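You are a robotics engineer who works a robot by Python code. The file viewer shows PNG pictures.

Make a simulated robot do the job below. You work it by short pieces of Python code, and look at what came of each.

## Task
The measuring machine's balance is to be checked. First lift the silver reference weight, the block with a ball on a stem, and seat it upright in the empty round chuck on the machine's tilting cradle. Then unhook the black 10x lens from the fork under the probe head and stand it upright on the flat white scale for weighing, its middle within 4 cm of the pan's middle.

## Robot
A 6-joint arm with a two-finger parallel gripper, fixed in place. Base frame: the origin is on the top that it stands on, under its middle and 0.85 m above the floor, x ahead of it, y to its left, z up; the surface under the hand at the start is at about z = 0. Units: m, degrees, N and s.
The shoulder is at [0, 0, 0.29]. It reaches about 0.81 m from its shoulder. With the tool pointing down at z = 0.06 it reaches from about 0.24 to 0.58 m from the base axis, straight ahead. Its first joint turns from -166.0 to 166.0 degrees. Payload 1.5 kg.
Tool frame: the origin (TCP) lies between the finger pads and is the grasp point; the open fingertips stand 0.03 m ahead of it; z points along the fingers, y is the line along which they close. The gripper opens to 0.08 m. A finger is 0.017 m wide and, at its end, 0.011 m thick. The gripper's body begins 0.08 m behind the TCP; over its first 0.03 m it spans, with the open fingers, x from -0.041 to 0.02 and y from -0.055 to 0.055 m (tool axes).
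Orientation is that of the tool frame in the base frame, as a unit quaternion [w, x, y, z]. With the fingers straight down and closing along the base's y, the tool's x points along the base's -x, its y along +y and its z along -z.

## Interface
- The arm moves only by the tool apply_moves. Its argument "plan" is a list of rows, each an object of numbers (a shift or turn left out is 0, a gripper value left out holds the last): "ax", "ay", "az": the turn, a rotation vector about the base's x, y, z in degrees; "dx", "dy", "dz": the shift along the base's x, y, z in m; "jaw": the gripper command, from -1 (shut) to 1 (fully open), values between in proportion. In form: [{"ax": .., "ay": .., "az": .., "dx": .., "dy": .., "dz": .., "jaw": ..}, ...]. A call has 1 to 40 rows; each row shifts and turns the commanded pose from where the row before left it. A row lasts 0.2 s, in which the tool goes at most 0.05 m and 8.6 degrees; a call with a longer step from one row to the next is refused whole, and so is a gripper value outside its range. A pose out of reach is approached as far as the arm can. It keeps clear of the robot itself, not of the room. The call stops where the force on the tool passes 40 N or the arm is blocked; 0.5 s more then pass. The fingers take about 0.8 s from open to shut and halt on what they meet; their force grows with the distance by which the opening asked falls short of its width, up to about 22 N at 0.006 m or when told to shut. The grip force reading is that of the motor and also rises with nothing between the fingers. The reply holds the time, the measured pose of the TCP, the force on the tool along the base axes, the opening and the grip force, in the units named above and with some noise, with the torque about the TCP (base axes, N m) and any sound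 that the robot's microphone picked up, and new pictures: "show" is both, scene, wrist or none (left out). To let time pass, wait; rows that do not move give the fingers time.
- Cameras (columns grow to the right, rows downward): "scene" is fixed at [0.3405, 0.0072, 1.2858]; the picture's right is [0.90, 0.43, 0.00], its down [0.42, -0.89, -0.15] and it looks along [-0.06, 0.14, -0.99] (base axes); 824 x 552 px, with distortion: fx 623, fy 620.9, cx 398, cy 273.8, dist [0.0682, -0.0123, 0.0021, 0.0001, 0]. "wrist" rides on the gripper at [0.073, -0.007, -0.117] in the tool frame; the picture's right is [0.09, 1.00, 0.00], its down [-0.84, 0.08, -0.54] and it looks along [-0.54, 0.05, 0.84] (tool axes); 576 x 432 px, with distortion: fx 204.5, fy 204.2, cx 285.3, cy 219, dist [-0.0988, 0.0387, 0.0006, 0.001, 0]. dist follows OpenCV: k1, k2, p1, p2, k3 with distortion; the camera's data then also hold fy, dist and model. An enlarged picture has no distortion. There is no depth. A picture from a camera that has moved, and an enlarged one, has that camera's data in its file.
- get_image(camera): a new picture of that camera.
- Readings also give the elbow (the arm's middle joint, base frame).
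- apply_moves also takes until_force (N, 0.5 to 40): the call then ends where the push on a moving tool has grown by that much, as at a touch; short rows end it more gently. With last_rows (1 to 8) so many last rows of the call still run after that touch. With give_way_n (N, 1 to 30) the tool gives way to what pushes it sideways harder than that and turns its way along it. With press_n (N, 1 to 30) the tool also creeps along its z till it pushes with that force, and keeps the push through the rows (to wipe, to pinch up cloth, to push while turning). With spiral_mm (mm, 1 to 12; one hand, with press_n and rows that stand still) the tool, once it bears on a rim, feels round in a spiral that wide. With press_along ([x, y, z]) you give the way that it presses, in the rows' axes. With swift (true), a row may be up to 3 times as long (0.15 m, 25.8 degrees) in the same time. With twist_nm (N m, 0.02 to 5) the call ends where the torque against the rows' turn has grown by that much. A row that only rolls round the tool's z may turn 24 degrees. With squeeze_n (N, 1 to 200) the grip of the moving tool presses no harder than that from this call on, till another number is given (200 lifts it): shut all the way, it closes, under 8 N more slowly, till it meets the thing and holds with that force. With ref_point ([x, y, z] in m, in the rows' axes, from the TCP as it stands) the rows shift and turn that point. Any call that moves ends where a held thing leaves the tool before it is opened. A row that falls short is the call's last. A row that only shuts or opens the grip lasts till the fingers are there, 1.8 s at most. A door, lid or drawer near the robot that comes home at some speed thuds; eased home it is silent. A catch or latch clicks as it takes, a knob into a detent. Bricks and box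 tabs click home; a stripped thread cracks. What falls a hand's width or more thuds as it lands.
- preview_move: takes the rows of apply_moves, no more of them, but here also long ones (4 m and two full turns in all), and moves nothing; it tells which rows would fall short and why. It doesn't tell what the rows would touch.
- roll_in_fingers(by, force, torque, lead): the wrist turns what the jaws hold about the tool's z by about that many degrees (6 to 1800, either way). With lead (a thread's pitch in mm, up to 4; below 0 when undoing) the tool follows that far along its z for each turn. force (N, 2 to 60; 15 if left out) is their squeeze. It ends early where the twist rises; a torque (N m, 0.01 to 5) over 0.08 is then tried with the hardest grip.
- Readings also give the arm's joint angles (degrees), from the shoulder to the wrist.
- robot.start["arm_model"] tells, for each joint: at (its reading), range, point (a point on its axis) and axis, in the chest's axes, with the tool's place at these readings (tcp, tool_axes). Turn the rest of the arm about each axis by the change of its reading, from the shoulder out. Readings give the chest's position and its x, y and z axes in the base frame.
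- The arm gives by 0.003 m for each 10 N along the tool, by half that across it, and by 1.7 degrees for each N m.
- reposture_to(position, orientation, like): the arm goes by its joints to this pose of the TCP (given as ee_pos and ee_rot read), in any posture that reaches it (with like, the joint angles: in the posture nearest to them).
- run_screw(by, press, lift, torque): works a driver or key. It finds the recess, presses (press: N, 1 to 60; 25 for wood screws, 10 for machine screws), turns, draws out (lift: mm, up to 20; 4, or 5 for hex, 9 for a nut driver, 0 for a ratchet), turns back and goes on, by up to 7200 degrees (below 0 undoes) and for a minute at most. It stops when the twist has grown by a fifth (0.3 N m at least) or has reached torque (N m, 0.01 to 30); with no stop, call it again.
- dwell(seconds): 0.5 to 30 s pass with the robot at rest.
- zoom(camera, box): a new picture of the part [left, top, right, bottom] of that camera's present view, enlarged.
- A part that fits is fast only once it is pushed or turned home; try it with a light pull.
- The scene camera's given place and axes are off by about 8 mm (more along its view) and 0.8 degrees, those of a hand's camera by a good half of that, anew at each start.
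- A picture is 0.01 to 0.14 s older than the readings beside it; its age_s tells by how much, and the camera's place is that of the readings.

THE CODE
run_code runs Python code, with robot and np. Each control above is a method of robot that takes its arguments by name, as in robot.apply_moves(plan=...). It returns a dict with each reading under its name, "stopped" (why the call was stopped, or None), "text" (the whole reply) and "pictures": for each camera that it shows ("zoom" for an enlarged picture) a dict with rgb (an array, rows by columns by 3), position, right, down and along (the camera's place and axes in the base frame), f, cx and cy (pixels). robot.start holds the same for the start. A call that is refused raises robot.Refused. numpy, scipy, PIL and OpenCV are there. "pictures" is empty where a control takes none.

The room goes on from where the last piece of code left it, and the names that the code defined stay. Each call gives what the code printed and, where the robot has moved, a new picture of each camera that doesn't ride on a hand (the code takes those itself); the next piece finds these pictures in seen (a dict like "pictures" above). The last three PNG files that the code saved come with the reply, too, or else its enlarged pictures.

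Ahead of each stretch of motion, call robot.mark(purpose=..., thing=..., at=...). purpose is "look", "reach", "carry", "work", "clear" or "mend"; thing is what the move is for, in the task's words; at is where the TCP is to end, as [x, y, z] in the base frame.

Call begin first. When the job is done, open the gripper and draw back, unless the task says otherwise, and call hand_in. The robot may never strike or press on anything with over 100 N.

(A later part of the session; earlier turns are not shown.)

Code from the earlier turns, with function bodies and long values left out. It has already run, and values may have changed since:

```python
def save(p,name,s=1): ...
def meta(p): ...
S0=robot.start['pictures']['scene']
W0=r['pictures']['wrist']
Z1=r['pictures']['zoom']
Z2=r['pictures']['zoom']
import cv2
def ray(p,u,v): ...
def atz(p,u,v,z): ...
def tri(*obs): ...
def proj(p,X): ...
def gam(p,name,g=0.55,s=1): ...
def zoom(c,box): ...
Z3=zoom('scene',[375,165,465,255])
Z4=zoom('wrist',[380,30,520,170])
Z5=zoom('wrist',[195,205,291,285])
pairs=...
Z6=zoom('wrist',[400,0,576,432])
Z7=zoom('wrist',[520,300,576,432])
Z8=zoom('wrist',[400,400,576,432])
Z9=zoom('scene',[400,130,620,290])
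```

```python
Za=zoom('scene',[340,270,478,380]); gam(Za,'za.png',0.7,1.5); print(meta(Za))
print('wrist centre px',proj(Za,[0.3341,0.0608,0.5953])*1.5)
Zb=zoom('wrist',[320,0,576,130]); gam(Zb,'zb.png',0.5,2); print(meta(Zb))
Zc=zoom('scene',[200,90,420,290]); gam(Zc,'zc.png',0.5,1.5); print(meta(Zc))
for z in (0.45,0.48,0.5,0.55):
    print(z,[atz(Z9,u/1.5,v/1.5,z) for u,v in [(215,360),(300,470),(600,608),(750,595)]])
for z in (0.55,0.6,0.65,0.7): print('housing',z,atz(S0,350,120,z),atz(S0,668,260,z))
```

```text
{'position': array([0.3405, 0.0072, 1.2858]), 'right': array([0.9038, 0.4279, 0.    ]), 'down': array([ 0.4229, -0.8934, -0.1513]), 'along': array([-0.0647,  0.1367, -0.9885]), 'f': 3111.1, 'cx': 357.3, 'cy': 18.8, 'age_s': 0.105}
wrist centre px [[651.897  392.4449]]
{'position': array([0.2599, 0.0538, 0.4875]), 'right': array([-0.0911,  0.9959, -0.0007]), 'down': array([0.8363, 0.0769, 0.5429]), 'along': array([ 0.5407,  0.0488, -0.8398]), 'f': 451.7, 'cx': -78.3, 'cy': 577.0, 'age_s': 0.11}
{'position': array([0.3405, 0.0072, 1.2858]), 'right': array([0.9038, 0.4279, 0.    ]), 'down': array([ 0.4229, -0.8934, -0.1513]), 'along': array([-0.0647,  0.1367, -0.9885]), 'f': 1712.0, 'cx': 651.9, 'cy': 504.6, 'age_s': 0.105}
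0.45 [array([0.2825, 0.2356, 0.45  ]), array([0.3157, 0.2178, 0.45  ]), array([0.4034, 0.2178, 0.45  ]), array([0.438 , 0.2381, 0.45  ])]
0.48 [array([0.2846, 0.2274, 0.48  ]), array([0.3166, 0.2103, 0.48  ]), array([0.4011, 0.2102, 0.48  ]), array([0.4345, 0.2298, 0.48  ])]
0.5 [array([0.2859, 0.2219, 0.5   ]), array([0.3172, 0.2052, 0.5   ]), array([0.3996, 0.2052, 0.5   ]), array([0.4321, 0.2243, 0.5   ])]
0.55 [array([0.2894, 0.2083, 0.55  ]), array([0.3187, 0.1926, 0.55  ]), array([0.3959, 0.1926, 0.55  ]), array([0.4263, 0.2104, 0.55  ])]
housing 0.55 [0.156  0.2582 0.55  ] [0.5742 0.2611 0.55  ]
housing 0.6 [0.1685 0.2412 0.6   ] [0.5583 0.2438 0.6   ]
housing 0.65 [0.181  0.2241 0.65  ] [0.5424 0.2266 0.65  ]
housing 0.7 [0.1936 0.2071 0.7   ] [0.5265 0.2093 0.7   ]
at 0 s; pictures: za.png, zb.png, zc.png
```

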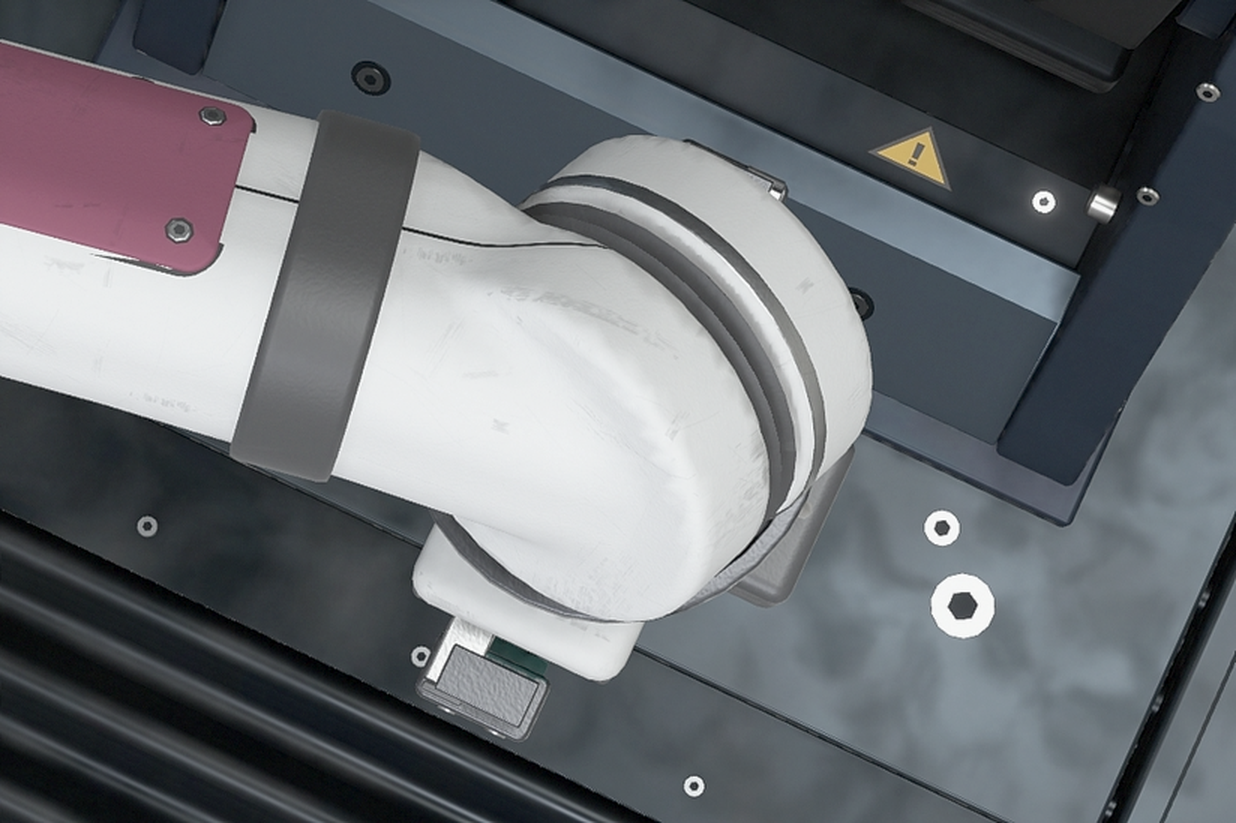

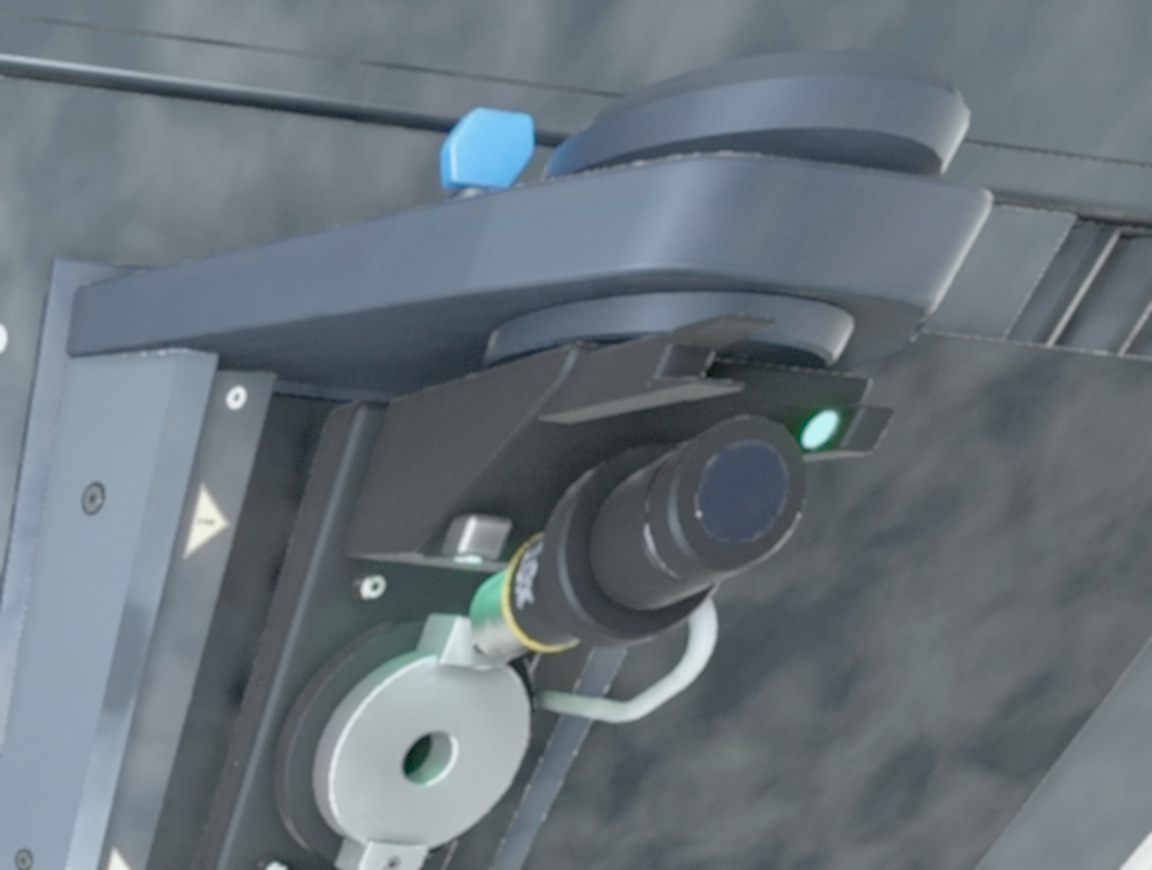

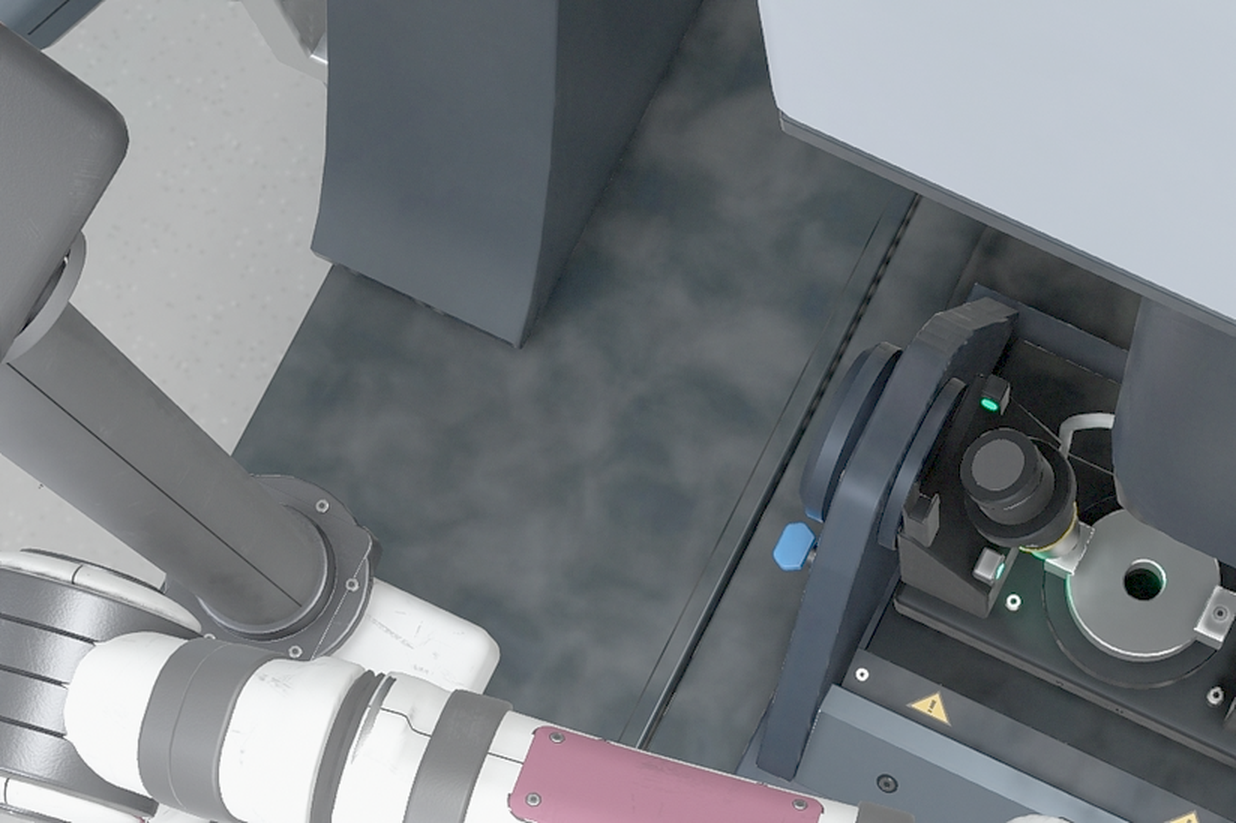

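```python
from scipy.spatial.transform import Rotation as Rot, Slerp
from scipy.optimize import least_squares
AM=robot.start['arm_model']; CH=np.array([0,0,0.29])
def fk(q):
    R=np.eye(3);t=np.zeros(3);pts=[];axs=[]
    for i in range(7):
        a=np.array(AM['axis'][i]);p=np.array(AM['point'][i])
        pts.append(R@p+t+CH);axs.append(R@a)
        if np.linalg.norm(a)>0:
            Ri=Rot.from_rotvec(a/np.linalg.norm(a)*np.radians(q[i]-AM['at'][i])).as_matrix()
            t=R@(p-Ri@p)+t;R=R@Ri
    return R@np.array(AM['tcp'])+t+CH,R@np.array(AM['tool_axes']).T,np.array(pts),np.array(axs)
def ik(p,R,q0):
    def f(x):
        q=np.insert(x,2,0);P,Q,_,_=fk(q)
        return np.r_[(P-p)*5,Rot.from_matrix(Q@R.T).as_rotvec()]
    s=least_squares(f,np.delete(np.array(q0,float),2));return np.insert(s.x,2,0),s.cost
Rd=np.diag([-1.,1,-1])
def RY(a): return Rot.from_euler('y',a,degrees=True).as_matrix()
def RX(a): return Rot.from_euler('x',a,degrees=True).as_matrix()
def RZ(a): return Rot.from_euler('z',a,degrees=True).as_matrix()
def lean(th,az=0): return RZ(az)@RY(-th)@Rd
def q2R(q): return Rot.from_quat([q[1],q[2],q[3],q[0]]).as_matrix()
def row(p0,R0,p1,R1,jaw=None):
    d=np.array(p1)-p0;a=Rot.from_matrix(R1@R0.T).as_rotvec(degrees=True)
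    r=dict(dx=float(d[0]),dy=float(d[1]),dz=float(d[2]),ax=float(a[0]),ay=float(a[1]),az=float(a[2]))
    if jaw is not None:r['jaw']=float(jaw)
    return r
p0=np.array(robot.start['ee_pos']);R0=q2R(robot.start['ee_rot']);q0=robot.start['joint angles']
print(lean(15))
for name,p,ths in [('weight',[0.622,-0.0315,0.115],[10,15,20]),('chuck',[0.296,0.275,0.16],[10,15,20]),('chuck high',[0.296,0.275,0.2],[15]),('lens',[0.222,0.275,0.21],[26,40,45])]:
    for th in ths:
        q,c=ik(np.array(p),lean(th),q0);P,Q,pts,axs=fk(q)
        print(name,th,q.round(1),round(c,6),'elbow',pts[3],'wrist',pts[5])
        print('   ',robot.preview_move(plan=[row(p0,R0,p,lean(th))])['text'])
print('column',atz(Zc,520/1.5,346/1.5,0),atz(Zc,312/1.5,250/1.5,0))
for z in (0,0.05,0.1,0.2): print('mast',atz(Zc,275/1.5,570/1.5,z))
print('support',tri((Zc,865/1.5,485/1.5),(Zb,690/2,210/2)))
print('ufork',tri((Z3,330/1.5,412/1.5),(Z4,752/2,160/2)),tri((Z3,280/1.5,388/1.5),(Z4,792/2,78/2)))
```

```text
[[-0.9659  0.      0.2588]
 [ 0.      1.      0.    ]
 [-0.2588  0.     -0.9659]]
weight 10 [  3.1  79.7   0.   11.8 -27.4  93.4 -31.1] 3.3e-05 elbow [ 0.3002 -0.0162  0.3139] wrist [ 0.5805 -0.0314  0.3363]
    every row is in reach
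weight 15 [  3.2  66.6   0.   39.5 -18.   69.1 -22.6] 0.0 elbow [ 0.2869 -0.016   0.3815] wrist [ 0.5638 -0.0315  0.3323]
    every row is in reach
weight 20 [  3.3  60.9   0.   52.3 -12.9  54.6 -18.6] 0.0 elbow [ 0.2764 -0.016   0.4095] wrist [ 0.545  -0.0315  0.3264]
    every row is in reach
chuck 10 [-46.9  24.4   0.  108.6 -23.6  47.3  42.7] 0.0 elbow [0.1032 0.1105 0.5509] wrist [0.2569 0.275  0.3816]
    every row is in reach
chuck 15 [-49.2  23.    0.  112.1 -30.2  42.4  52.8] 0.0 elbow [0.0946 0.1094 0.5546] wrist [0.2378 0.275  0.3773]
    every row is in reach
chuck 20 [-51.5  21.9   0.  115.4 -39.1  38.7  64.7] 0.0 elbow [0.0871 0.1094 0.5572] wrist [0.219  0.275  0.3714]
    every row is in reach
chuck high 15 [-49.2  18.5   0.  109.2 -29.8  50.7  47. ] 0.0 elbow [0.0809 0.0936 0.565 ] wrist [0.2378 0.275  0.4173]
    every row is in reach
lens 26 [-65.8   9.    0.  124.1 -49.6  48.7  79.9] 0.0 elbow [0.0313 0.0697 0.5817] wrist [0.1234 0.275  0.4122]
    every row is in reach
lens 40 [-74.3  10.6   0.  130.  -74.3  52.9 106.8] 0.0 elbow [0.0228 0.0813 0.5795] wrist [0.0774 0.275  0.3824]
    every row is in reach
lens 45 [-77.1  12.1   0.  131.6 -82.1  56.6 114.5] 0.0 elbow [0.0205 0.0899 0.5771] wrist [0.0629 0.275  0.3691]
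    would fall short: row 1 (row 1: the arm would meet the robot's body; short by 0.015 m and 2.0 degrees; no clear posture reaches the last pose from here; it does with the tool turned by [-8.0, 11.0, -7.0] degrees about the base axes)
column [-0.0509  0.2784  0.    ] [-0.1726  0.2783  0.    ]
mast [-0.1105  0.1185  0.    ]
mast [-0.0929  0.1142  0.05  ]
mast [-0.0754  0.1098  0.1   ]
mast [-0.0403  0.1012  0.2   ]
support (array([0.171 , 0.2473, 0.1857]), [0.0008, 0.0008])
ufork (array([0.2077, 0.2486, 0.2272]), [0.0002, 0.0002]) (array([0.197 , 0.2488, 0.2269]), [0.0001, 0.0001])
at 0 s; pictures: scene
```

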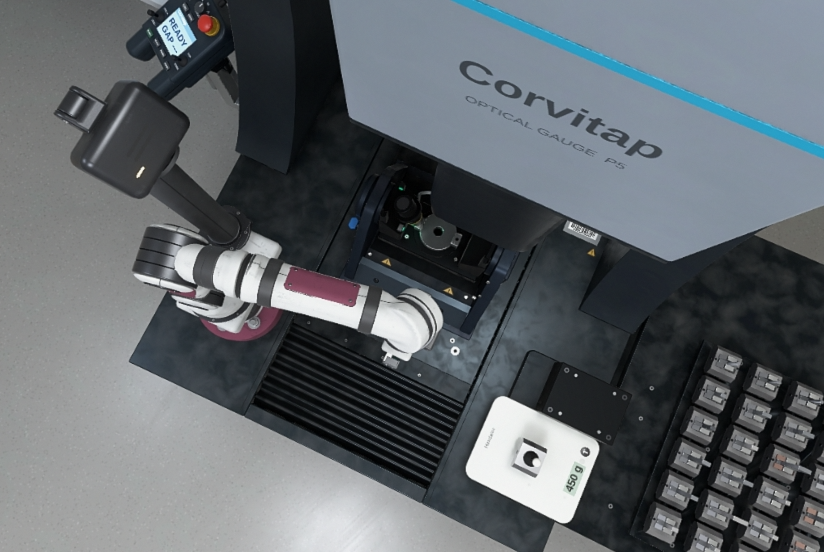

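```python
import time
def mosaic(cam,box,tw,th,f):
    tiles=[]
    nx=int(np.ceil((box[2]-box[0])/(tw*0.9)));ny=int(np.ceil((box[3]-box[1])/(th*0.9)))
    for v in np.linspace(box[1],box[3]-th,ny):
        for u in np.linspace(box[0],box[2]-tw,nx):
            tiles.append(zoom(cam,[int(u),int(v),int(u+tw),int(v+th)]))
    x0=min(-t['cx']/t['f'] for t in tiles);y0=min(-t['cy']/t['f'] for t in tiles)
    x1=max((t['rgb'].shape[1]-t['cx'])/t['f'] for t in tiles);y1=max((t['rgb'].shape[0]-t['cy'])/t['f'] for t in tiles)
    W,H=int((x1-x0)*f),int((y1-y0)*f);acc=np.zeros((H,W,3),np.float32);wt=np.zeros((H,W),np.float32)
    cx,cy=-x0*f,-y0*f
    for t in tiles:
        s=f/t['f'];M=np.array([[s,0,cx-s*t['cx']],[0,s,cy-s*t['cy']]])
        m=np.zeros(t['rgb'].shape[:2],np.float32);m[3:-3,3:-3]=1
        m=cv2.warpAffine(m,M,(W,H));acc+=cv2.warpAffine(t['rgb'].astype(np.float32),M,(W,H))*m[...,None];wt+=m
    p={k:np.mean([t[k] for t in tiles],0) for k in('position','right','down','along')}
    p.update(f=f,cx=cx,cy=cy,rgb=(acc/np.maximum(wt,1e-3)[...,None]).clip(0,255).astype(np.uint8));return p
t=time.time()
M0=mosaic('wrist',[190,0,540,310],120,90,1000);print(M0['rgb'].shape,meta(M0),time.time()-t)
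MS=mosaic('scene',[330,150,670,530],165,110,3000);print(MS['rgb'].shape,meta(MS),time.time()-t)
gam(M0,'m0.png',0.6,0.75);gam(MS,'ms.png',0.6,0.75)
Zd=zoom('wrist',[215,232,265,280]); gam(Zd,'zd.png',0.8,2);print(meta(Zd))
```

```text
(1626, 1822, 3) {'position': array([0.2599, 0.0538, 0.4875]), 'right': array([-0.0911,  0.9959, -0.0007]), 'down': array([0.8363, 0.0769, 0.5429]), 'along': array([ 0.5407,  0.0488, -0.8398]), 'f': 1000, 'cx': 510.09132934941937, 'cy': 1146.9162250535574} 14.604925632476807
(1821, 1629, 3) {'position': array([0.3405, 0.0072, 1.2858]), 'right': array([0.9038, 0.4279, 0.    ]), 'down': array([ 0.4229, -0.8934, -0.1513]), 'along': array([-0.0647,  0.1367, -0.9885]), 'f': 3000, 'cx': 328.49043231750534, 'cy': 597.3519747438954} 31.37165856361389
{'position': array([0.2599, 0.0538, 0.4875]), 'right': array([-0.0911,  0.9959, -0.0007]), 'down': array([0.8363, 0.0769, 0.5429]), 'along': array([ 0.5407,  0.0488, -0.8398]), 'f': 1806.9, 'cx': 694.9, 'cy': -115.5, 'age_s': 0.11}
at 0 s; pictures: m0.png, ms.png, zd.png
```

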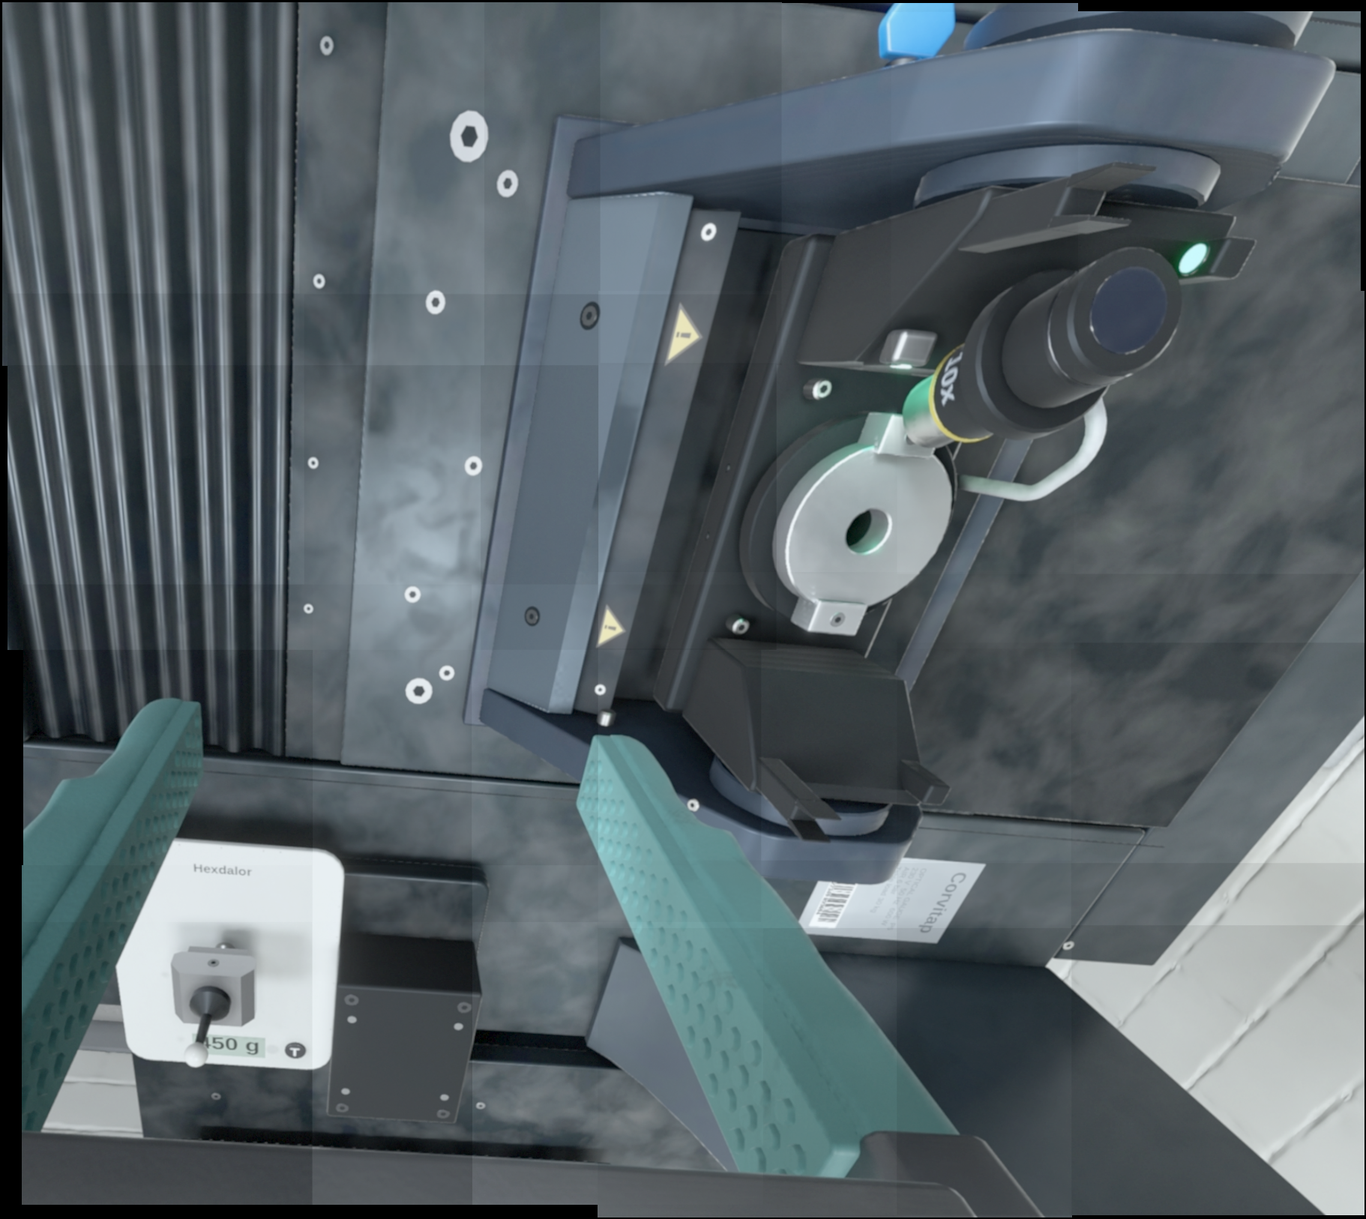

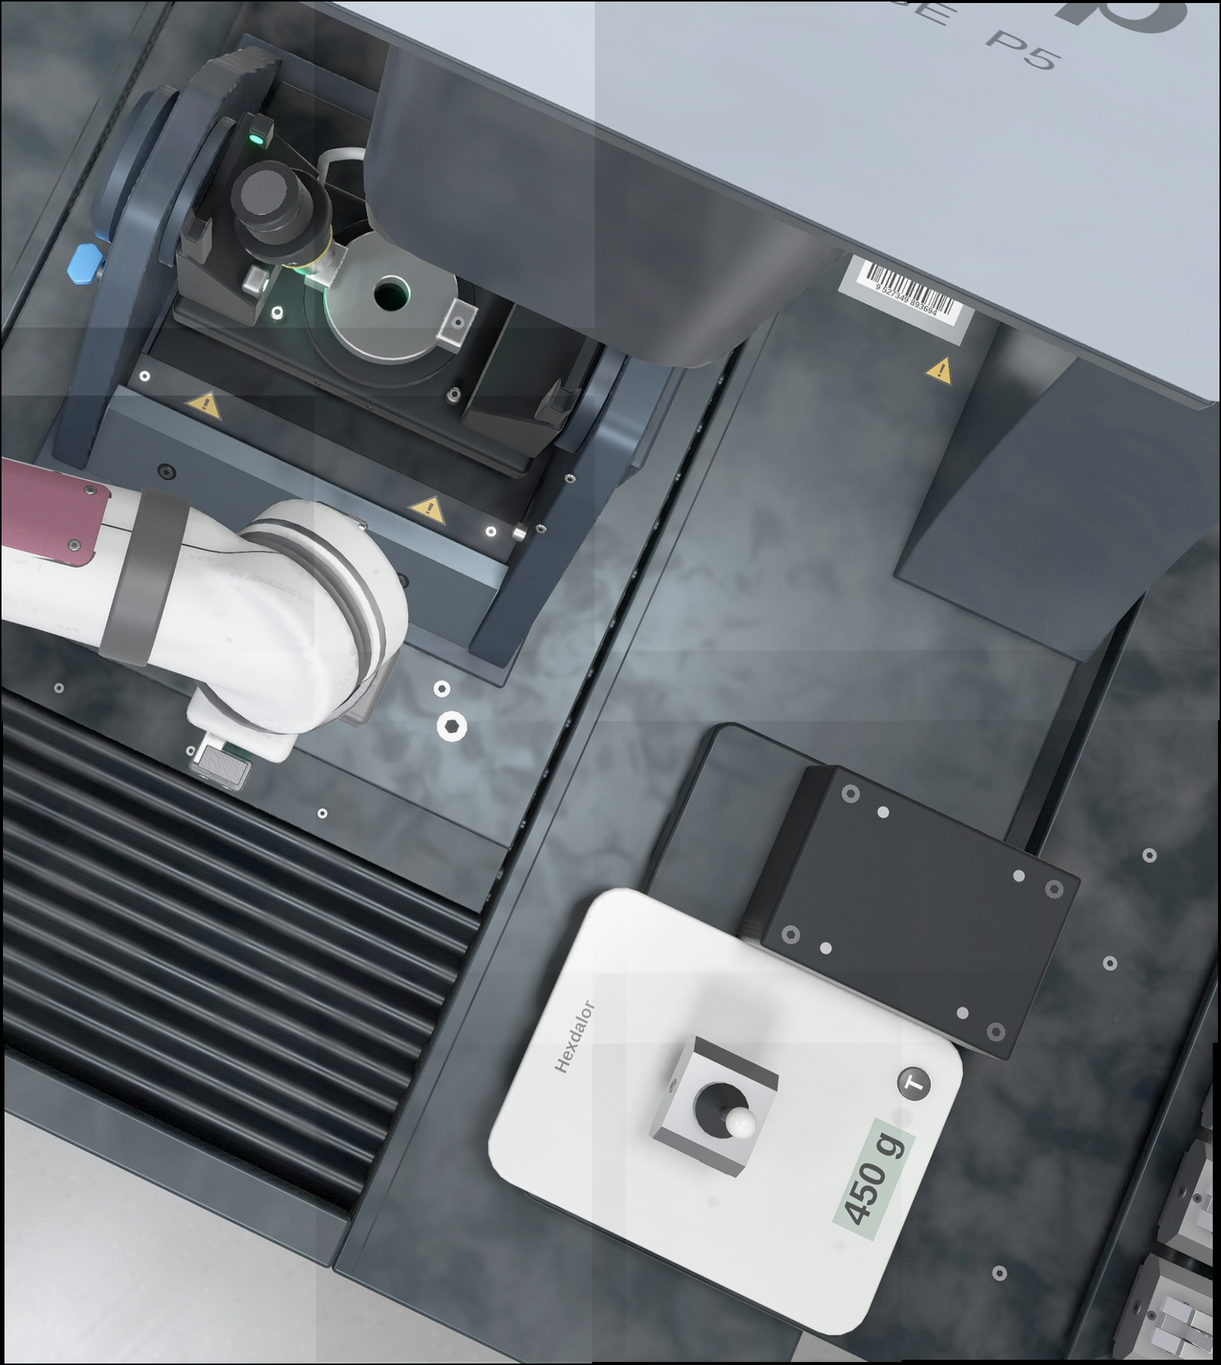

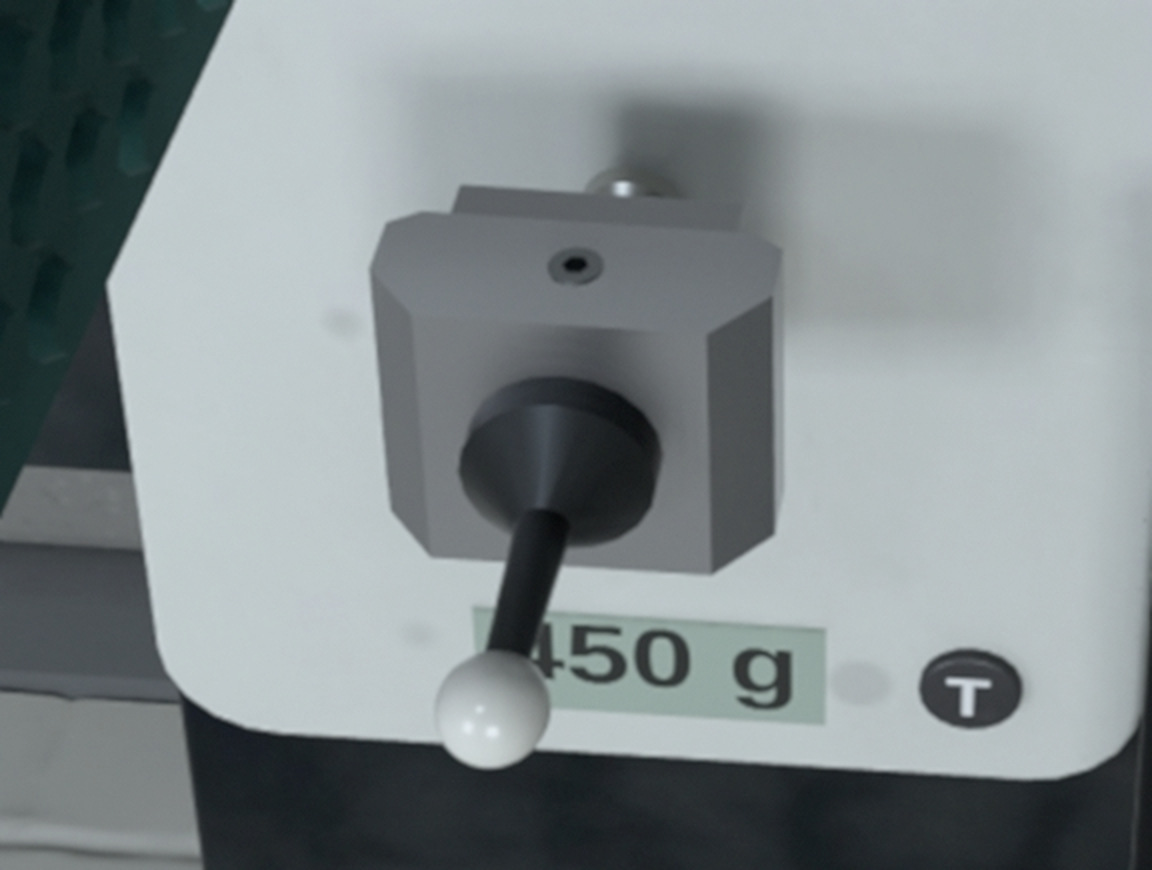

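```python
from scipy.interpolate import CubicSpline, PchipInterpolator
def atx(p,u,v,x):
    o,d=ray(p,u,v); return o+d*(x-o[0])/d[0]
def aty(p,u,v,y):
    o,d=ray(p,u,v); return o+d*(y-o[1])/d[1]
for uv in [(412,316),(371,270),(386,222),(425,211),(748,231),(782,247),(773,295),(708,335)]: print(atx(Zd,uv[0]/2,uv[1]/2,0.6024))
C=dict(p=p0.copy(),R=R0.copy(),jaw=1.0)
def mkpath(wps,v=0.03,w=5.0,n=None,corner=0.03):
    """wps: list of (p,R,jaw); smooth path from the commanded pose with rounded corners"""
    P=[C['p']]+[np.array(a[0],float) for a in wps];Rs=[C['R']]+[a[1] for a in wps];J=[C['jaw']]
    for a in wps:J.append(a[2] if len(a)>2 and a[2] is not None else J[-1])
    L=[max(np.linalg.norm(P[i+1]-P[i])/v,np.degrees(Rot.from_matrix(Rs[i+1]@Rs[i].T).magnitude())/w,1e-3) for i in range(len(wps))]
    s=np.r_[0,np.cumsum(L)];N=2000;ss=np.linspace(0,s[-1],N)
    Q=np.array([Rot.from_matrix(r).as_quat() for r in Rs])
    Qd=Slerp(s,Rot.from_quat(Q))(ss).as_quat()
    for i in range(1,N):
        if Qd[i]@Qd[i-1]<0:Qd[i]*=-1
    D=np.c_[np.stack([np.interp(ss,s,np.array(P)[:,k]) for k in range(3)],1),Qd,np.interp(ss,s,J)]
    if len(wps)>1 and corner>0:
        h=max(1,min(int(corner/v/s[-1]*N),N//2-1))
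        E=np.r_[2*D[0]-D[h:0:-1],D,2*D[-1]-D[-2:-h-2:-1]]
        D=np.stack([np.convolve(E[:,k],np.ones(2*h+1)/(2*h+1),'valid') for k in range(8)],1)
    if n is None:n=int(np.ceil(s[-1]))+3
    k=np.arange(n)+0.5;sp=np.minimum(1,np.minimum(k,n-k)/3.);u=np.cumsum(sp)/sp.sum()*s[-1]
    out=np.stack([np.interp(u,ss,D[:,k]) for k in range(8)],1)
    return [(o[:3],Rot.from_quat(o[3:7]).as_matrix(),float(np.clip(o[7],-1,1))) for o in out]
def rows(path):
    p,R,j=C['p'],C['R'],C['jaw'];o=[]
    for a,b,c in path:
        o.append(row(p,R,a,b,c if abs(c-j)>1e-6 else None));p,R,j=a,b,c
    return o
def go(path,still=0,**kw):
    global last
    r=robot.apply_moves(plan=rows(path)+[dict(dx=0)]*still,**kw);last=r
    print(r['text'])
    if r['stopped']: C.update(p=np.array(r['ee_pos']),R=q2R(r['ee_rot']))
    else: C.update(p=path[-1][0].copy(),R=path[-1][1].copy(),jaw=path[-1][2])
    return r
def prev(path): print(len(path),robot.preview_move(plan=rows(path))['text'])
pa=mkpath([([0.575,-0.0315,0.175],lean(15))],v=0.035);prev(pa)
robot.mark(purpose='reach',thing='silver reference weight',at=[0.62,-0.0315,0.118])
r=go(pa,still=1)
M1=mosaic('wrist',[170,60,440,310],120,90,1000);M1['ee']=(np.array(r['ee_pos']),q2R(r['ee_rot']));print(M1['rgb'].shape,meta(M1))
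gam(M1,'m1.png',0.7,1)
```

```text
[ 0.6024 -0.0497  0.1126]
[ 0.6024 -0.0573  0.1038]
[ 0.6024 -0.0576  0.0936]
[ 0.6024 -0.0528  0.0906]
[ 0.6024 -0.0072  0.0901]
[ 0.6024 -0.002   0.093 ]
[ 0.6024 -0.0018  0.1032]
[ 0.6024 -0.0094  0.1123]
13 every row is in reach
t: 3.2
ee_pos: [0.5739, -0.0302, 0.1762]
ee_rot: [0.128, 0.001, 0.992, 0.002]
ft_force: [-0.5, -0.1, 0.1]
wrist_torque: [-0.04, 0.0, 0.02]
opening: 0.08
grasp_force: 0.0
joint angles: [3.4, 48.7, 0.0, 62.1, -16.1, 63.8, -21.2]
elbow: [0.2469, -0.0181, 0.4641]
joints allow a turn about the tool's z of: [190.0, -150.0]
chest position: [0.0012, -0.0006, 0.2901]
chest axes: [[1.0, 0.0, 0.0], [0.0, 1.0, 0.0], [0.0, 0.0, 1.0]]
(1306, 1425, 3) {'position': array([ 0.4741, -0.037 ,  0.27  ]), 'right': array([-0.0876,  0.996 , -0.0198]), 'down': array([0.672 , 0.0737, 0.7369]), 'along': array([ 0.7354,  0.0512, -0.6757]), 'f': 1000, 'cx': 613.8769993241722, 'cy': 831.7188555981077, 'ee': (array([ 0.5739, -0.0302,  0.1762]), array([[-0.9672,  0.0015,  0.2538],
       [ 0.0025,  1.    ,  0.0037],
       [-0.2538,  0.0042, -0.9672]]))}
at 3 s; pictures: scene, m1.png
```

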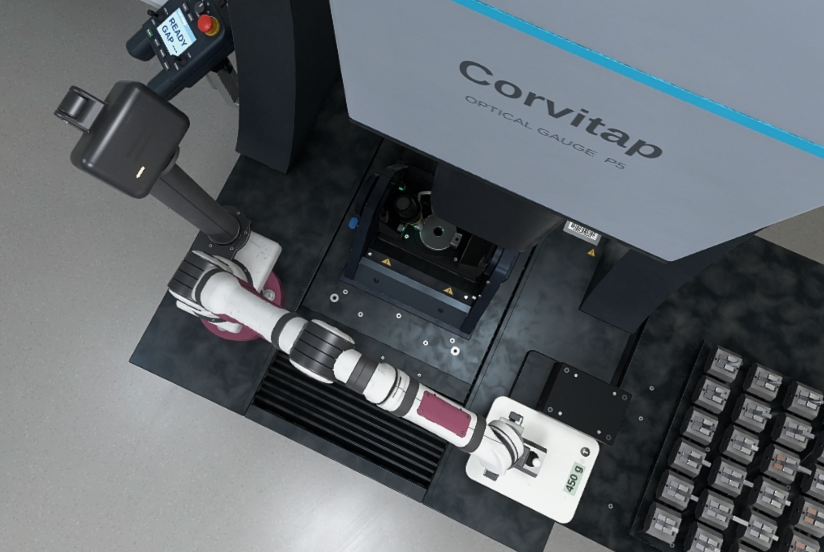

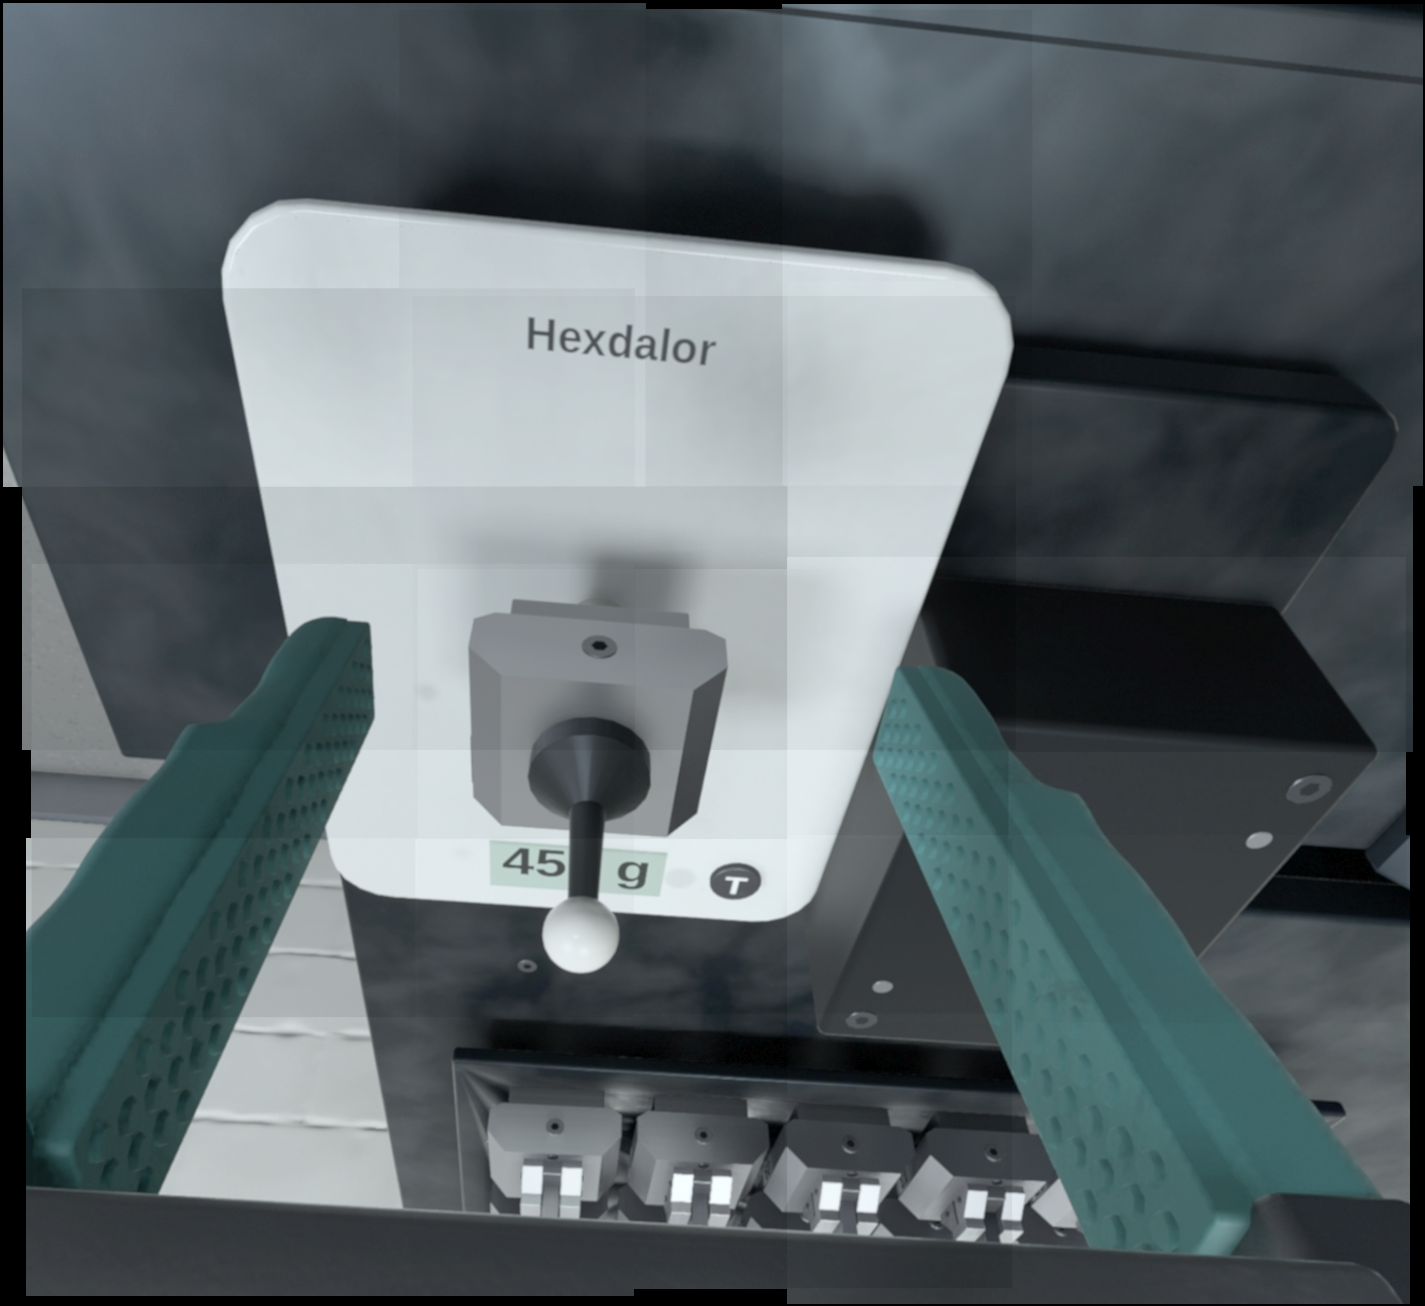

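```python
M0['ee']=(p0,R0);Zd['ee']=(p0,R0)
OBS=[]
def add(view,p,s,d):
    for k,(u,v) in d.items():
        u=(u+0.0)/s;v=(v+0.0)/s
        OBS.append((view,k,(u-p['cx'])/p['f'],(v-p['cy'])/p['f']))
    VIEWS.setdefault(view,p)
VIEWS={}
add('w0',M0,.75,dict(bigR=(418.5,691),smR=(446.5,673),S4=(308.5,608.5),S3=(313,463),S2=(319,281),scL=(708.5,231.5),scR=(600,689.5),dkL=(589.5,315.5),s1=(822,389),s3=(740.5,626),lug=(837.5,619.5),led=(1194,258),hole=(869,531),ltop=(1128.5,310),b1=(351,999.5),b2=(352,1019.5),b3=(464,1007.5),b4=(458.5,1026.5),b5=(345.5,1091),b6=(342,1108),b7=(444.5,1097),rT=(215.5,1096),r2=(480.5,1105.5)))
add('w0',Zd,2,dict(ball=(492,710),ss=(575,265),c1=(708,335),c2=(712,573),c3=(431,555),c4=(412,316),T=(970,689)))
add('s',MS,.75,dict(bigR=(452,726),smR=(442,688.5),S4=(322,813),S3=(190.5,750.5),S2=(58.5,688),scL=(144.5,376),scR=(491,531.5),dkL=(166.5,471.5),s1=(277,312),s3=(454,394),lug=(458,322.5),led=(256,138),hole=(392,293),ltop=(263.5,191.5),b1=(790.5,934.5),b2=(825.5,948),b3=(850.5,793.5),b4=(883,812),b5=(962.5,1013),b6=(996,1031.5),b7=(1019,875.5),T=(914,1084),rT=(999.5,1273),r2=(1110,963),ball=(740.5,1122.5),ss=(672,1085.5)))
add('s',Z2,1,dict(c1=(378,219),c2=(466,261),c3=(433,341),c4=(344,298)))
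add('w1',M1,1,dict(b3=(1309,789),b4=(1259,840),b5=(882,987),b6=(861,1020),T=(735.5,882),rT=(527,966),ball=(580.5,934.5),ss=(599,646),c1=(693,690),c2=(668,836),c3=(502,824),c4=(501,674)))
def Rc(p):
    U,_,V=np.linalg.svd(np.c_[p['right'],p['down'],p['along']]);return U@V
pe,Re=M1['ee'];camT=Re.T@(M1['position']-pe);camR=Re.T@Rc(M1);print(camT,camR)
FING=[((370,624),(1,-0.04)),((374,716),(-1,-0.04)),((897,668),(1,0.04)),((873,757),(-1,0.04))]
LEVEL=[['b1','b2','b3','b4','b5','b6','b7'],['c1','c2','c3','c4'],['S2','S3','S4'],['scL','scR'],['s1','s3'],['rT','r2'],['bigR','smR']]
def corr(p,x):
    R=Rc(p);return p['position']+R@x[:3],R@Rot.from_rotvec(x[3:6]).as_matrix()
def BA():
    global CAL,PT
    vs=[v for v in VIEWS if v!='s']
    names=sorted({k for v,k,_,_ in OBS if len({a for a,b,_,_ in OBS if b==k})>1})
    X0=[]
    for k in names:
        X0.append(tri(*[(VIEWS[v],x*VIEWS[v]['f']+VIEWS[v]['cx'],y*VIEWS[v]['f']+VIEWS[v]['cy']) for v,kk,x,y in OBS if kk==k])[0])
    n0=12+6*len(vs)+1
    def unpack(x):
        cal={'s':x[:6],'w':x[6:12]}
        for i,v in enumerate(vs):cal[v]=x[6:12]+x[12+6*i:18+6*i]
        return cal,dict(zip(names,x[n0:].reshape(-1,3)))
    def f(x,show=False):
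        cal,pt=unpack(x);cams={v:corr(VIEWS[v],cal[v]) for v in VIEWS};r=[]
        for v,k,a,b in OBS:
            if k in pt:
                o,R=cams[v];d=R.T@(pt[k]-o);sg=0.0004 if v=='s' else 0.0012
                e=[(d[0]/d[2]-a)/sg,(d[1]/d[2]-b)/sg];r+=e
                if show and np.hypot(*e)>2.5:print('res',v,k,np.round(e,1))
        o=camT+camR@x[6:9];R=camR@Rot.from_rotvec(x[9:12]).as_matrix()
        for (u,v),(sx,y) in FING:
            d=R.T@(np.array([sx*(0.0085+x[n0-1]),y,0.03])-o);r+=[(d[0]/d[2]-(u-M1['cx'])/1000)/0.004,(d[1]/d[2]-(v-M1['cy'])/1000)/0.012]
        if show:print('finger',np.round(r[-8:],1))
        r+=list(x[:3]/[0.005,0.005,0.009])+list(x[3:6]/0.009)+list(x[6:9]/0.003)+list(x[9:12]/0.005)+[x[n0-1]/0.002]
        for i in range(len(vs)):r+=list(x[12+6*i:15+6*i]/0.0005)+list(x[15+6*i:18+6*i]/0.0015)
        for g in LEVEL:
            z=np.array([pt[k][2] for k in g if k in pt]);r+=list((z-z.mean())/0.0003)
        return np.array(r)
    s=least_squares(f,np.r_[np.zeros(n0),np.ravel(X0)],x_scale=0.003,loss='soft_l1',f_scale=2);f(s.x,True)
    CAL,PT=unpack(s.x);print('cost',s.cost)
    for k,v in CAL.items():print(k,v[:3],np.degrees(v[3:]))
def fix(p,v):
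    o,R=corr(p,CAL[v]);q=dict(p);q.update(position=o,right=R[:,0],down=R[:,1],along=R[:,2]);return q
BA()
for k,v in PT.items():print(k,v)
F=fix(M1,'w1');xf=(PT['c1'][0]+PT['c4'][0])/2
for uv in [(469,647),(474,619),(494,612),(706,629),(726,639),(727,666),(513,599),(689,614)]: print(atx(F,*uv,xf))
```

```text
[ 0.0727 -0.0066 -0.1161] [[ 0.0922 -0.8368 -0.5396]
 [ 0.9957  0.0778  0.0495]
 [ 0.0006 -0.5419  0.8404]]
res w0 r2 [-75.8  -1.7]
finger [ 0.2 -0.1  0.2  0.1 -0.3  0.2 -0.3  0.3]
cost 159.46593333059494
s [-0.0022  0.0013 -0.0102] [-0.1302  0.4893 -0.3314]
w [-0.0024  0.0037  0.0064] [ 0.0181 -0.1252 -0.1966]
w0 [-0.0023  0.0038  0.0065] [ 0.0138 -0.1359 -0.1641]
w1 [-0.0024  0.0036  0.0063] [ 0.031  -0.1174 -0.2487]
S2 [ 0.2289  0.0132 -0.0061]
S3 [ 0.313   0.0138 -0.0061]
S4 [ 0.396   0.0144 -0.0061]
T [0.744  0.0215 0.046 ]
b1 [0.6414 0.0628 0.0887]
b2 [0.6609 0.0646 0.0887]
b3 [0.6411 0.1441 0.0888]
b4 [0.6605 0.1426 0.0887]
b5 [0.7391 0.065  0.0887]
b6 [0.7587 0.0637 0.0888]
b7 [0.7385 0.1433 0.0887]
ball [ 0.64   -0.0341  0.1506]
bigR [ 0.4419  0.0907 -0.0007]
c1 [ 0.6176 -0.0137  0.1   ]
c2 [ 0.6644 -0.0132  0.1001]
c3 [ 0.6649 -0.0545  0.1   ]
c4 [ 0.6178 -0.0549  0.1   ]
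dkL [0.2329 0.1491 0.0289]
hole [0.3065 0.2801 0.109 ]
led [0.2111 0.3082 0.1746]
ltop [0.2287 0.279  0.196 ]
lug [0.3456 0.2796 0.1139]
r2 [0.8228 0.129  0.0278]
rT [ 0.8305 -0.05    0.0276]
s1 [0.2536 0.2493 0.0816]
s3 [0.3606 0.2498 0.0816]
scL [0.1998 0.1901 0.0503]
scR [0.4123 0.1946 0.0503]
smR [ 0.4278  0.1077 -0.0007]
ss [ 0.6164 -0.0344  0.089 ]
[ 0.6177 -0.0628  0.0917]
[ 0.6177 -0.0629  0.0814]
[ 0.6177 -0.0587  0.0781]
[ 0.6177 -0.01    0.0774]
[ 0.6177 -0.0055  0.0806]
[ 0.6177 -0.0058  0.0905]
[ 0.6177 -0.0549  0.0724]
[ 0.6177 -0.0138  0.0721]
at 3 s; pictures: none, as the robot has not moved
```

```python
OBS[:]=[o for o in OBS if not(o[0]=='s' and o[1]=='r2')]
add('s',MS,.75,dict(r2=(1149.5,855.5)))
BA()
for k in ['bigR','T','ball','c1','c2','c3','c4','hole','ltop','lug','rT']:print(k,PT[k])
Ze=zoom('wrist',[212,165,260,205]); gam(Ze,'ze.png',0.6,2);print(meta(Ze))
Zf=zoom('wrist',[322,175,370,215]); gam(Zf,'zf.png',0.6,2);print(meta(Zf))
Zg=zoom('scene',[460,395,598,490]); gam(Zg,'zg.png',0.7,1.5);print(meta(Zg))
```

```text
finger [ 0.2 -0.1  0.2  0.2 -0.3  0.2 -0.3  0.3]
cost 8.499775432546475
s [-0.0025  0.0004 -0.01  ] [-0.1524  0.5214 -0.2535]
w [-0.0025  0.0036  0.0064] [ 0.0081 -0.0818 -0.0962]
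w0 [-0.0025  0.0037  0.0065] [-0.0118 -0.0799 -0.0668]
w1 [-0.0025  0.0035  0.0064] [ 0.0358 -0.0832 -0.1353]
bigR [ 0.4419  0.0911 -0.0003]
T [0.744  0.0215 0.0461]
ball [ 0.6399 -0.0341  0.1506]
c1 [ 0.6176 -0.0136  0.1   ]
c2 [ 0.6644 -0.0131  0.1001]
c3 [ 0.6648 -0.0545  0.1   ]
c4 [ 0.6177 -0.0548  0.1   ]
hole [0.3068 0.2806 0.1093]
ltop [0.2289 0.2796 0.196 ]
lug [0.3459 0.28   0.1142]
rT [ 0.8311 -0.0502  0.0268]
{'position': array([ 0.4741, -0.037 ,  0.27  ]), 'right': array([-0.0876,  0.996 , -0.0198]), 'down': array([0.672 , 0.0737, 0.7369]), 'along': array([ 0.7354,  0.0512, -0.6757]), 'f': 2164.0, 'cx': 817.8, 'cy': 583.6, 'age_s': 0.108}
{'position': array([ 0.4741, -0.037 ,  0.27  ]), 'right': array([-0.0876,  0.996 , -0.0198]), 'down': array([0.672 , 0.0737, 0.7369]), 'along': array([ 0.7354,  0.0512, -0.6757]), 'f': 2174.2, 'cx': -366.4, 'cy': 478.3, 'age_s': 0.108}
{'position': array([0.3405, 0.0072, 1.2858]), 'right': array([0.9038, 0.4279, 0.    ]), 'down': array([ 0.4229, -0.8934, -0.1513]), 'along': array([-0.0647,  0.1367, -0.9885]), 'f': 3624.6, 'cx': -342.6, 'cy': -699.3, 'age_s': 0.103}
at 3 s; pictures: ze.png, zf.png, zg.png
```

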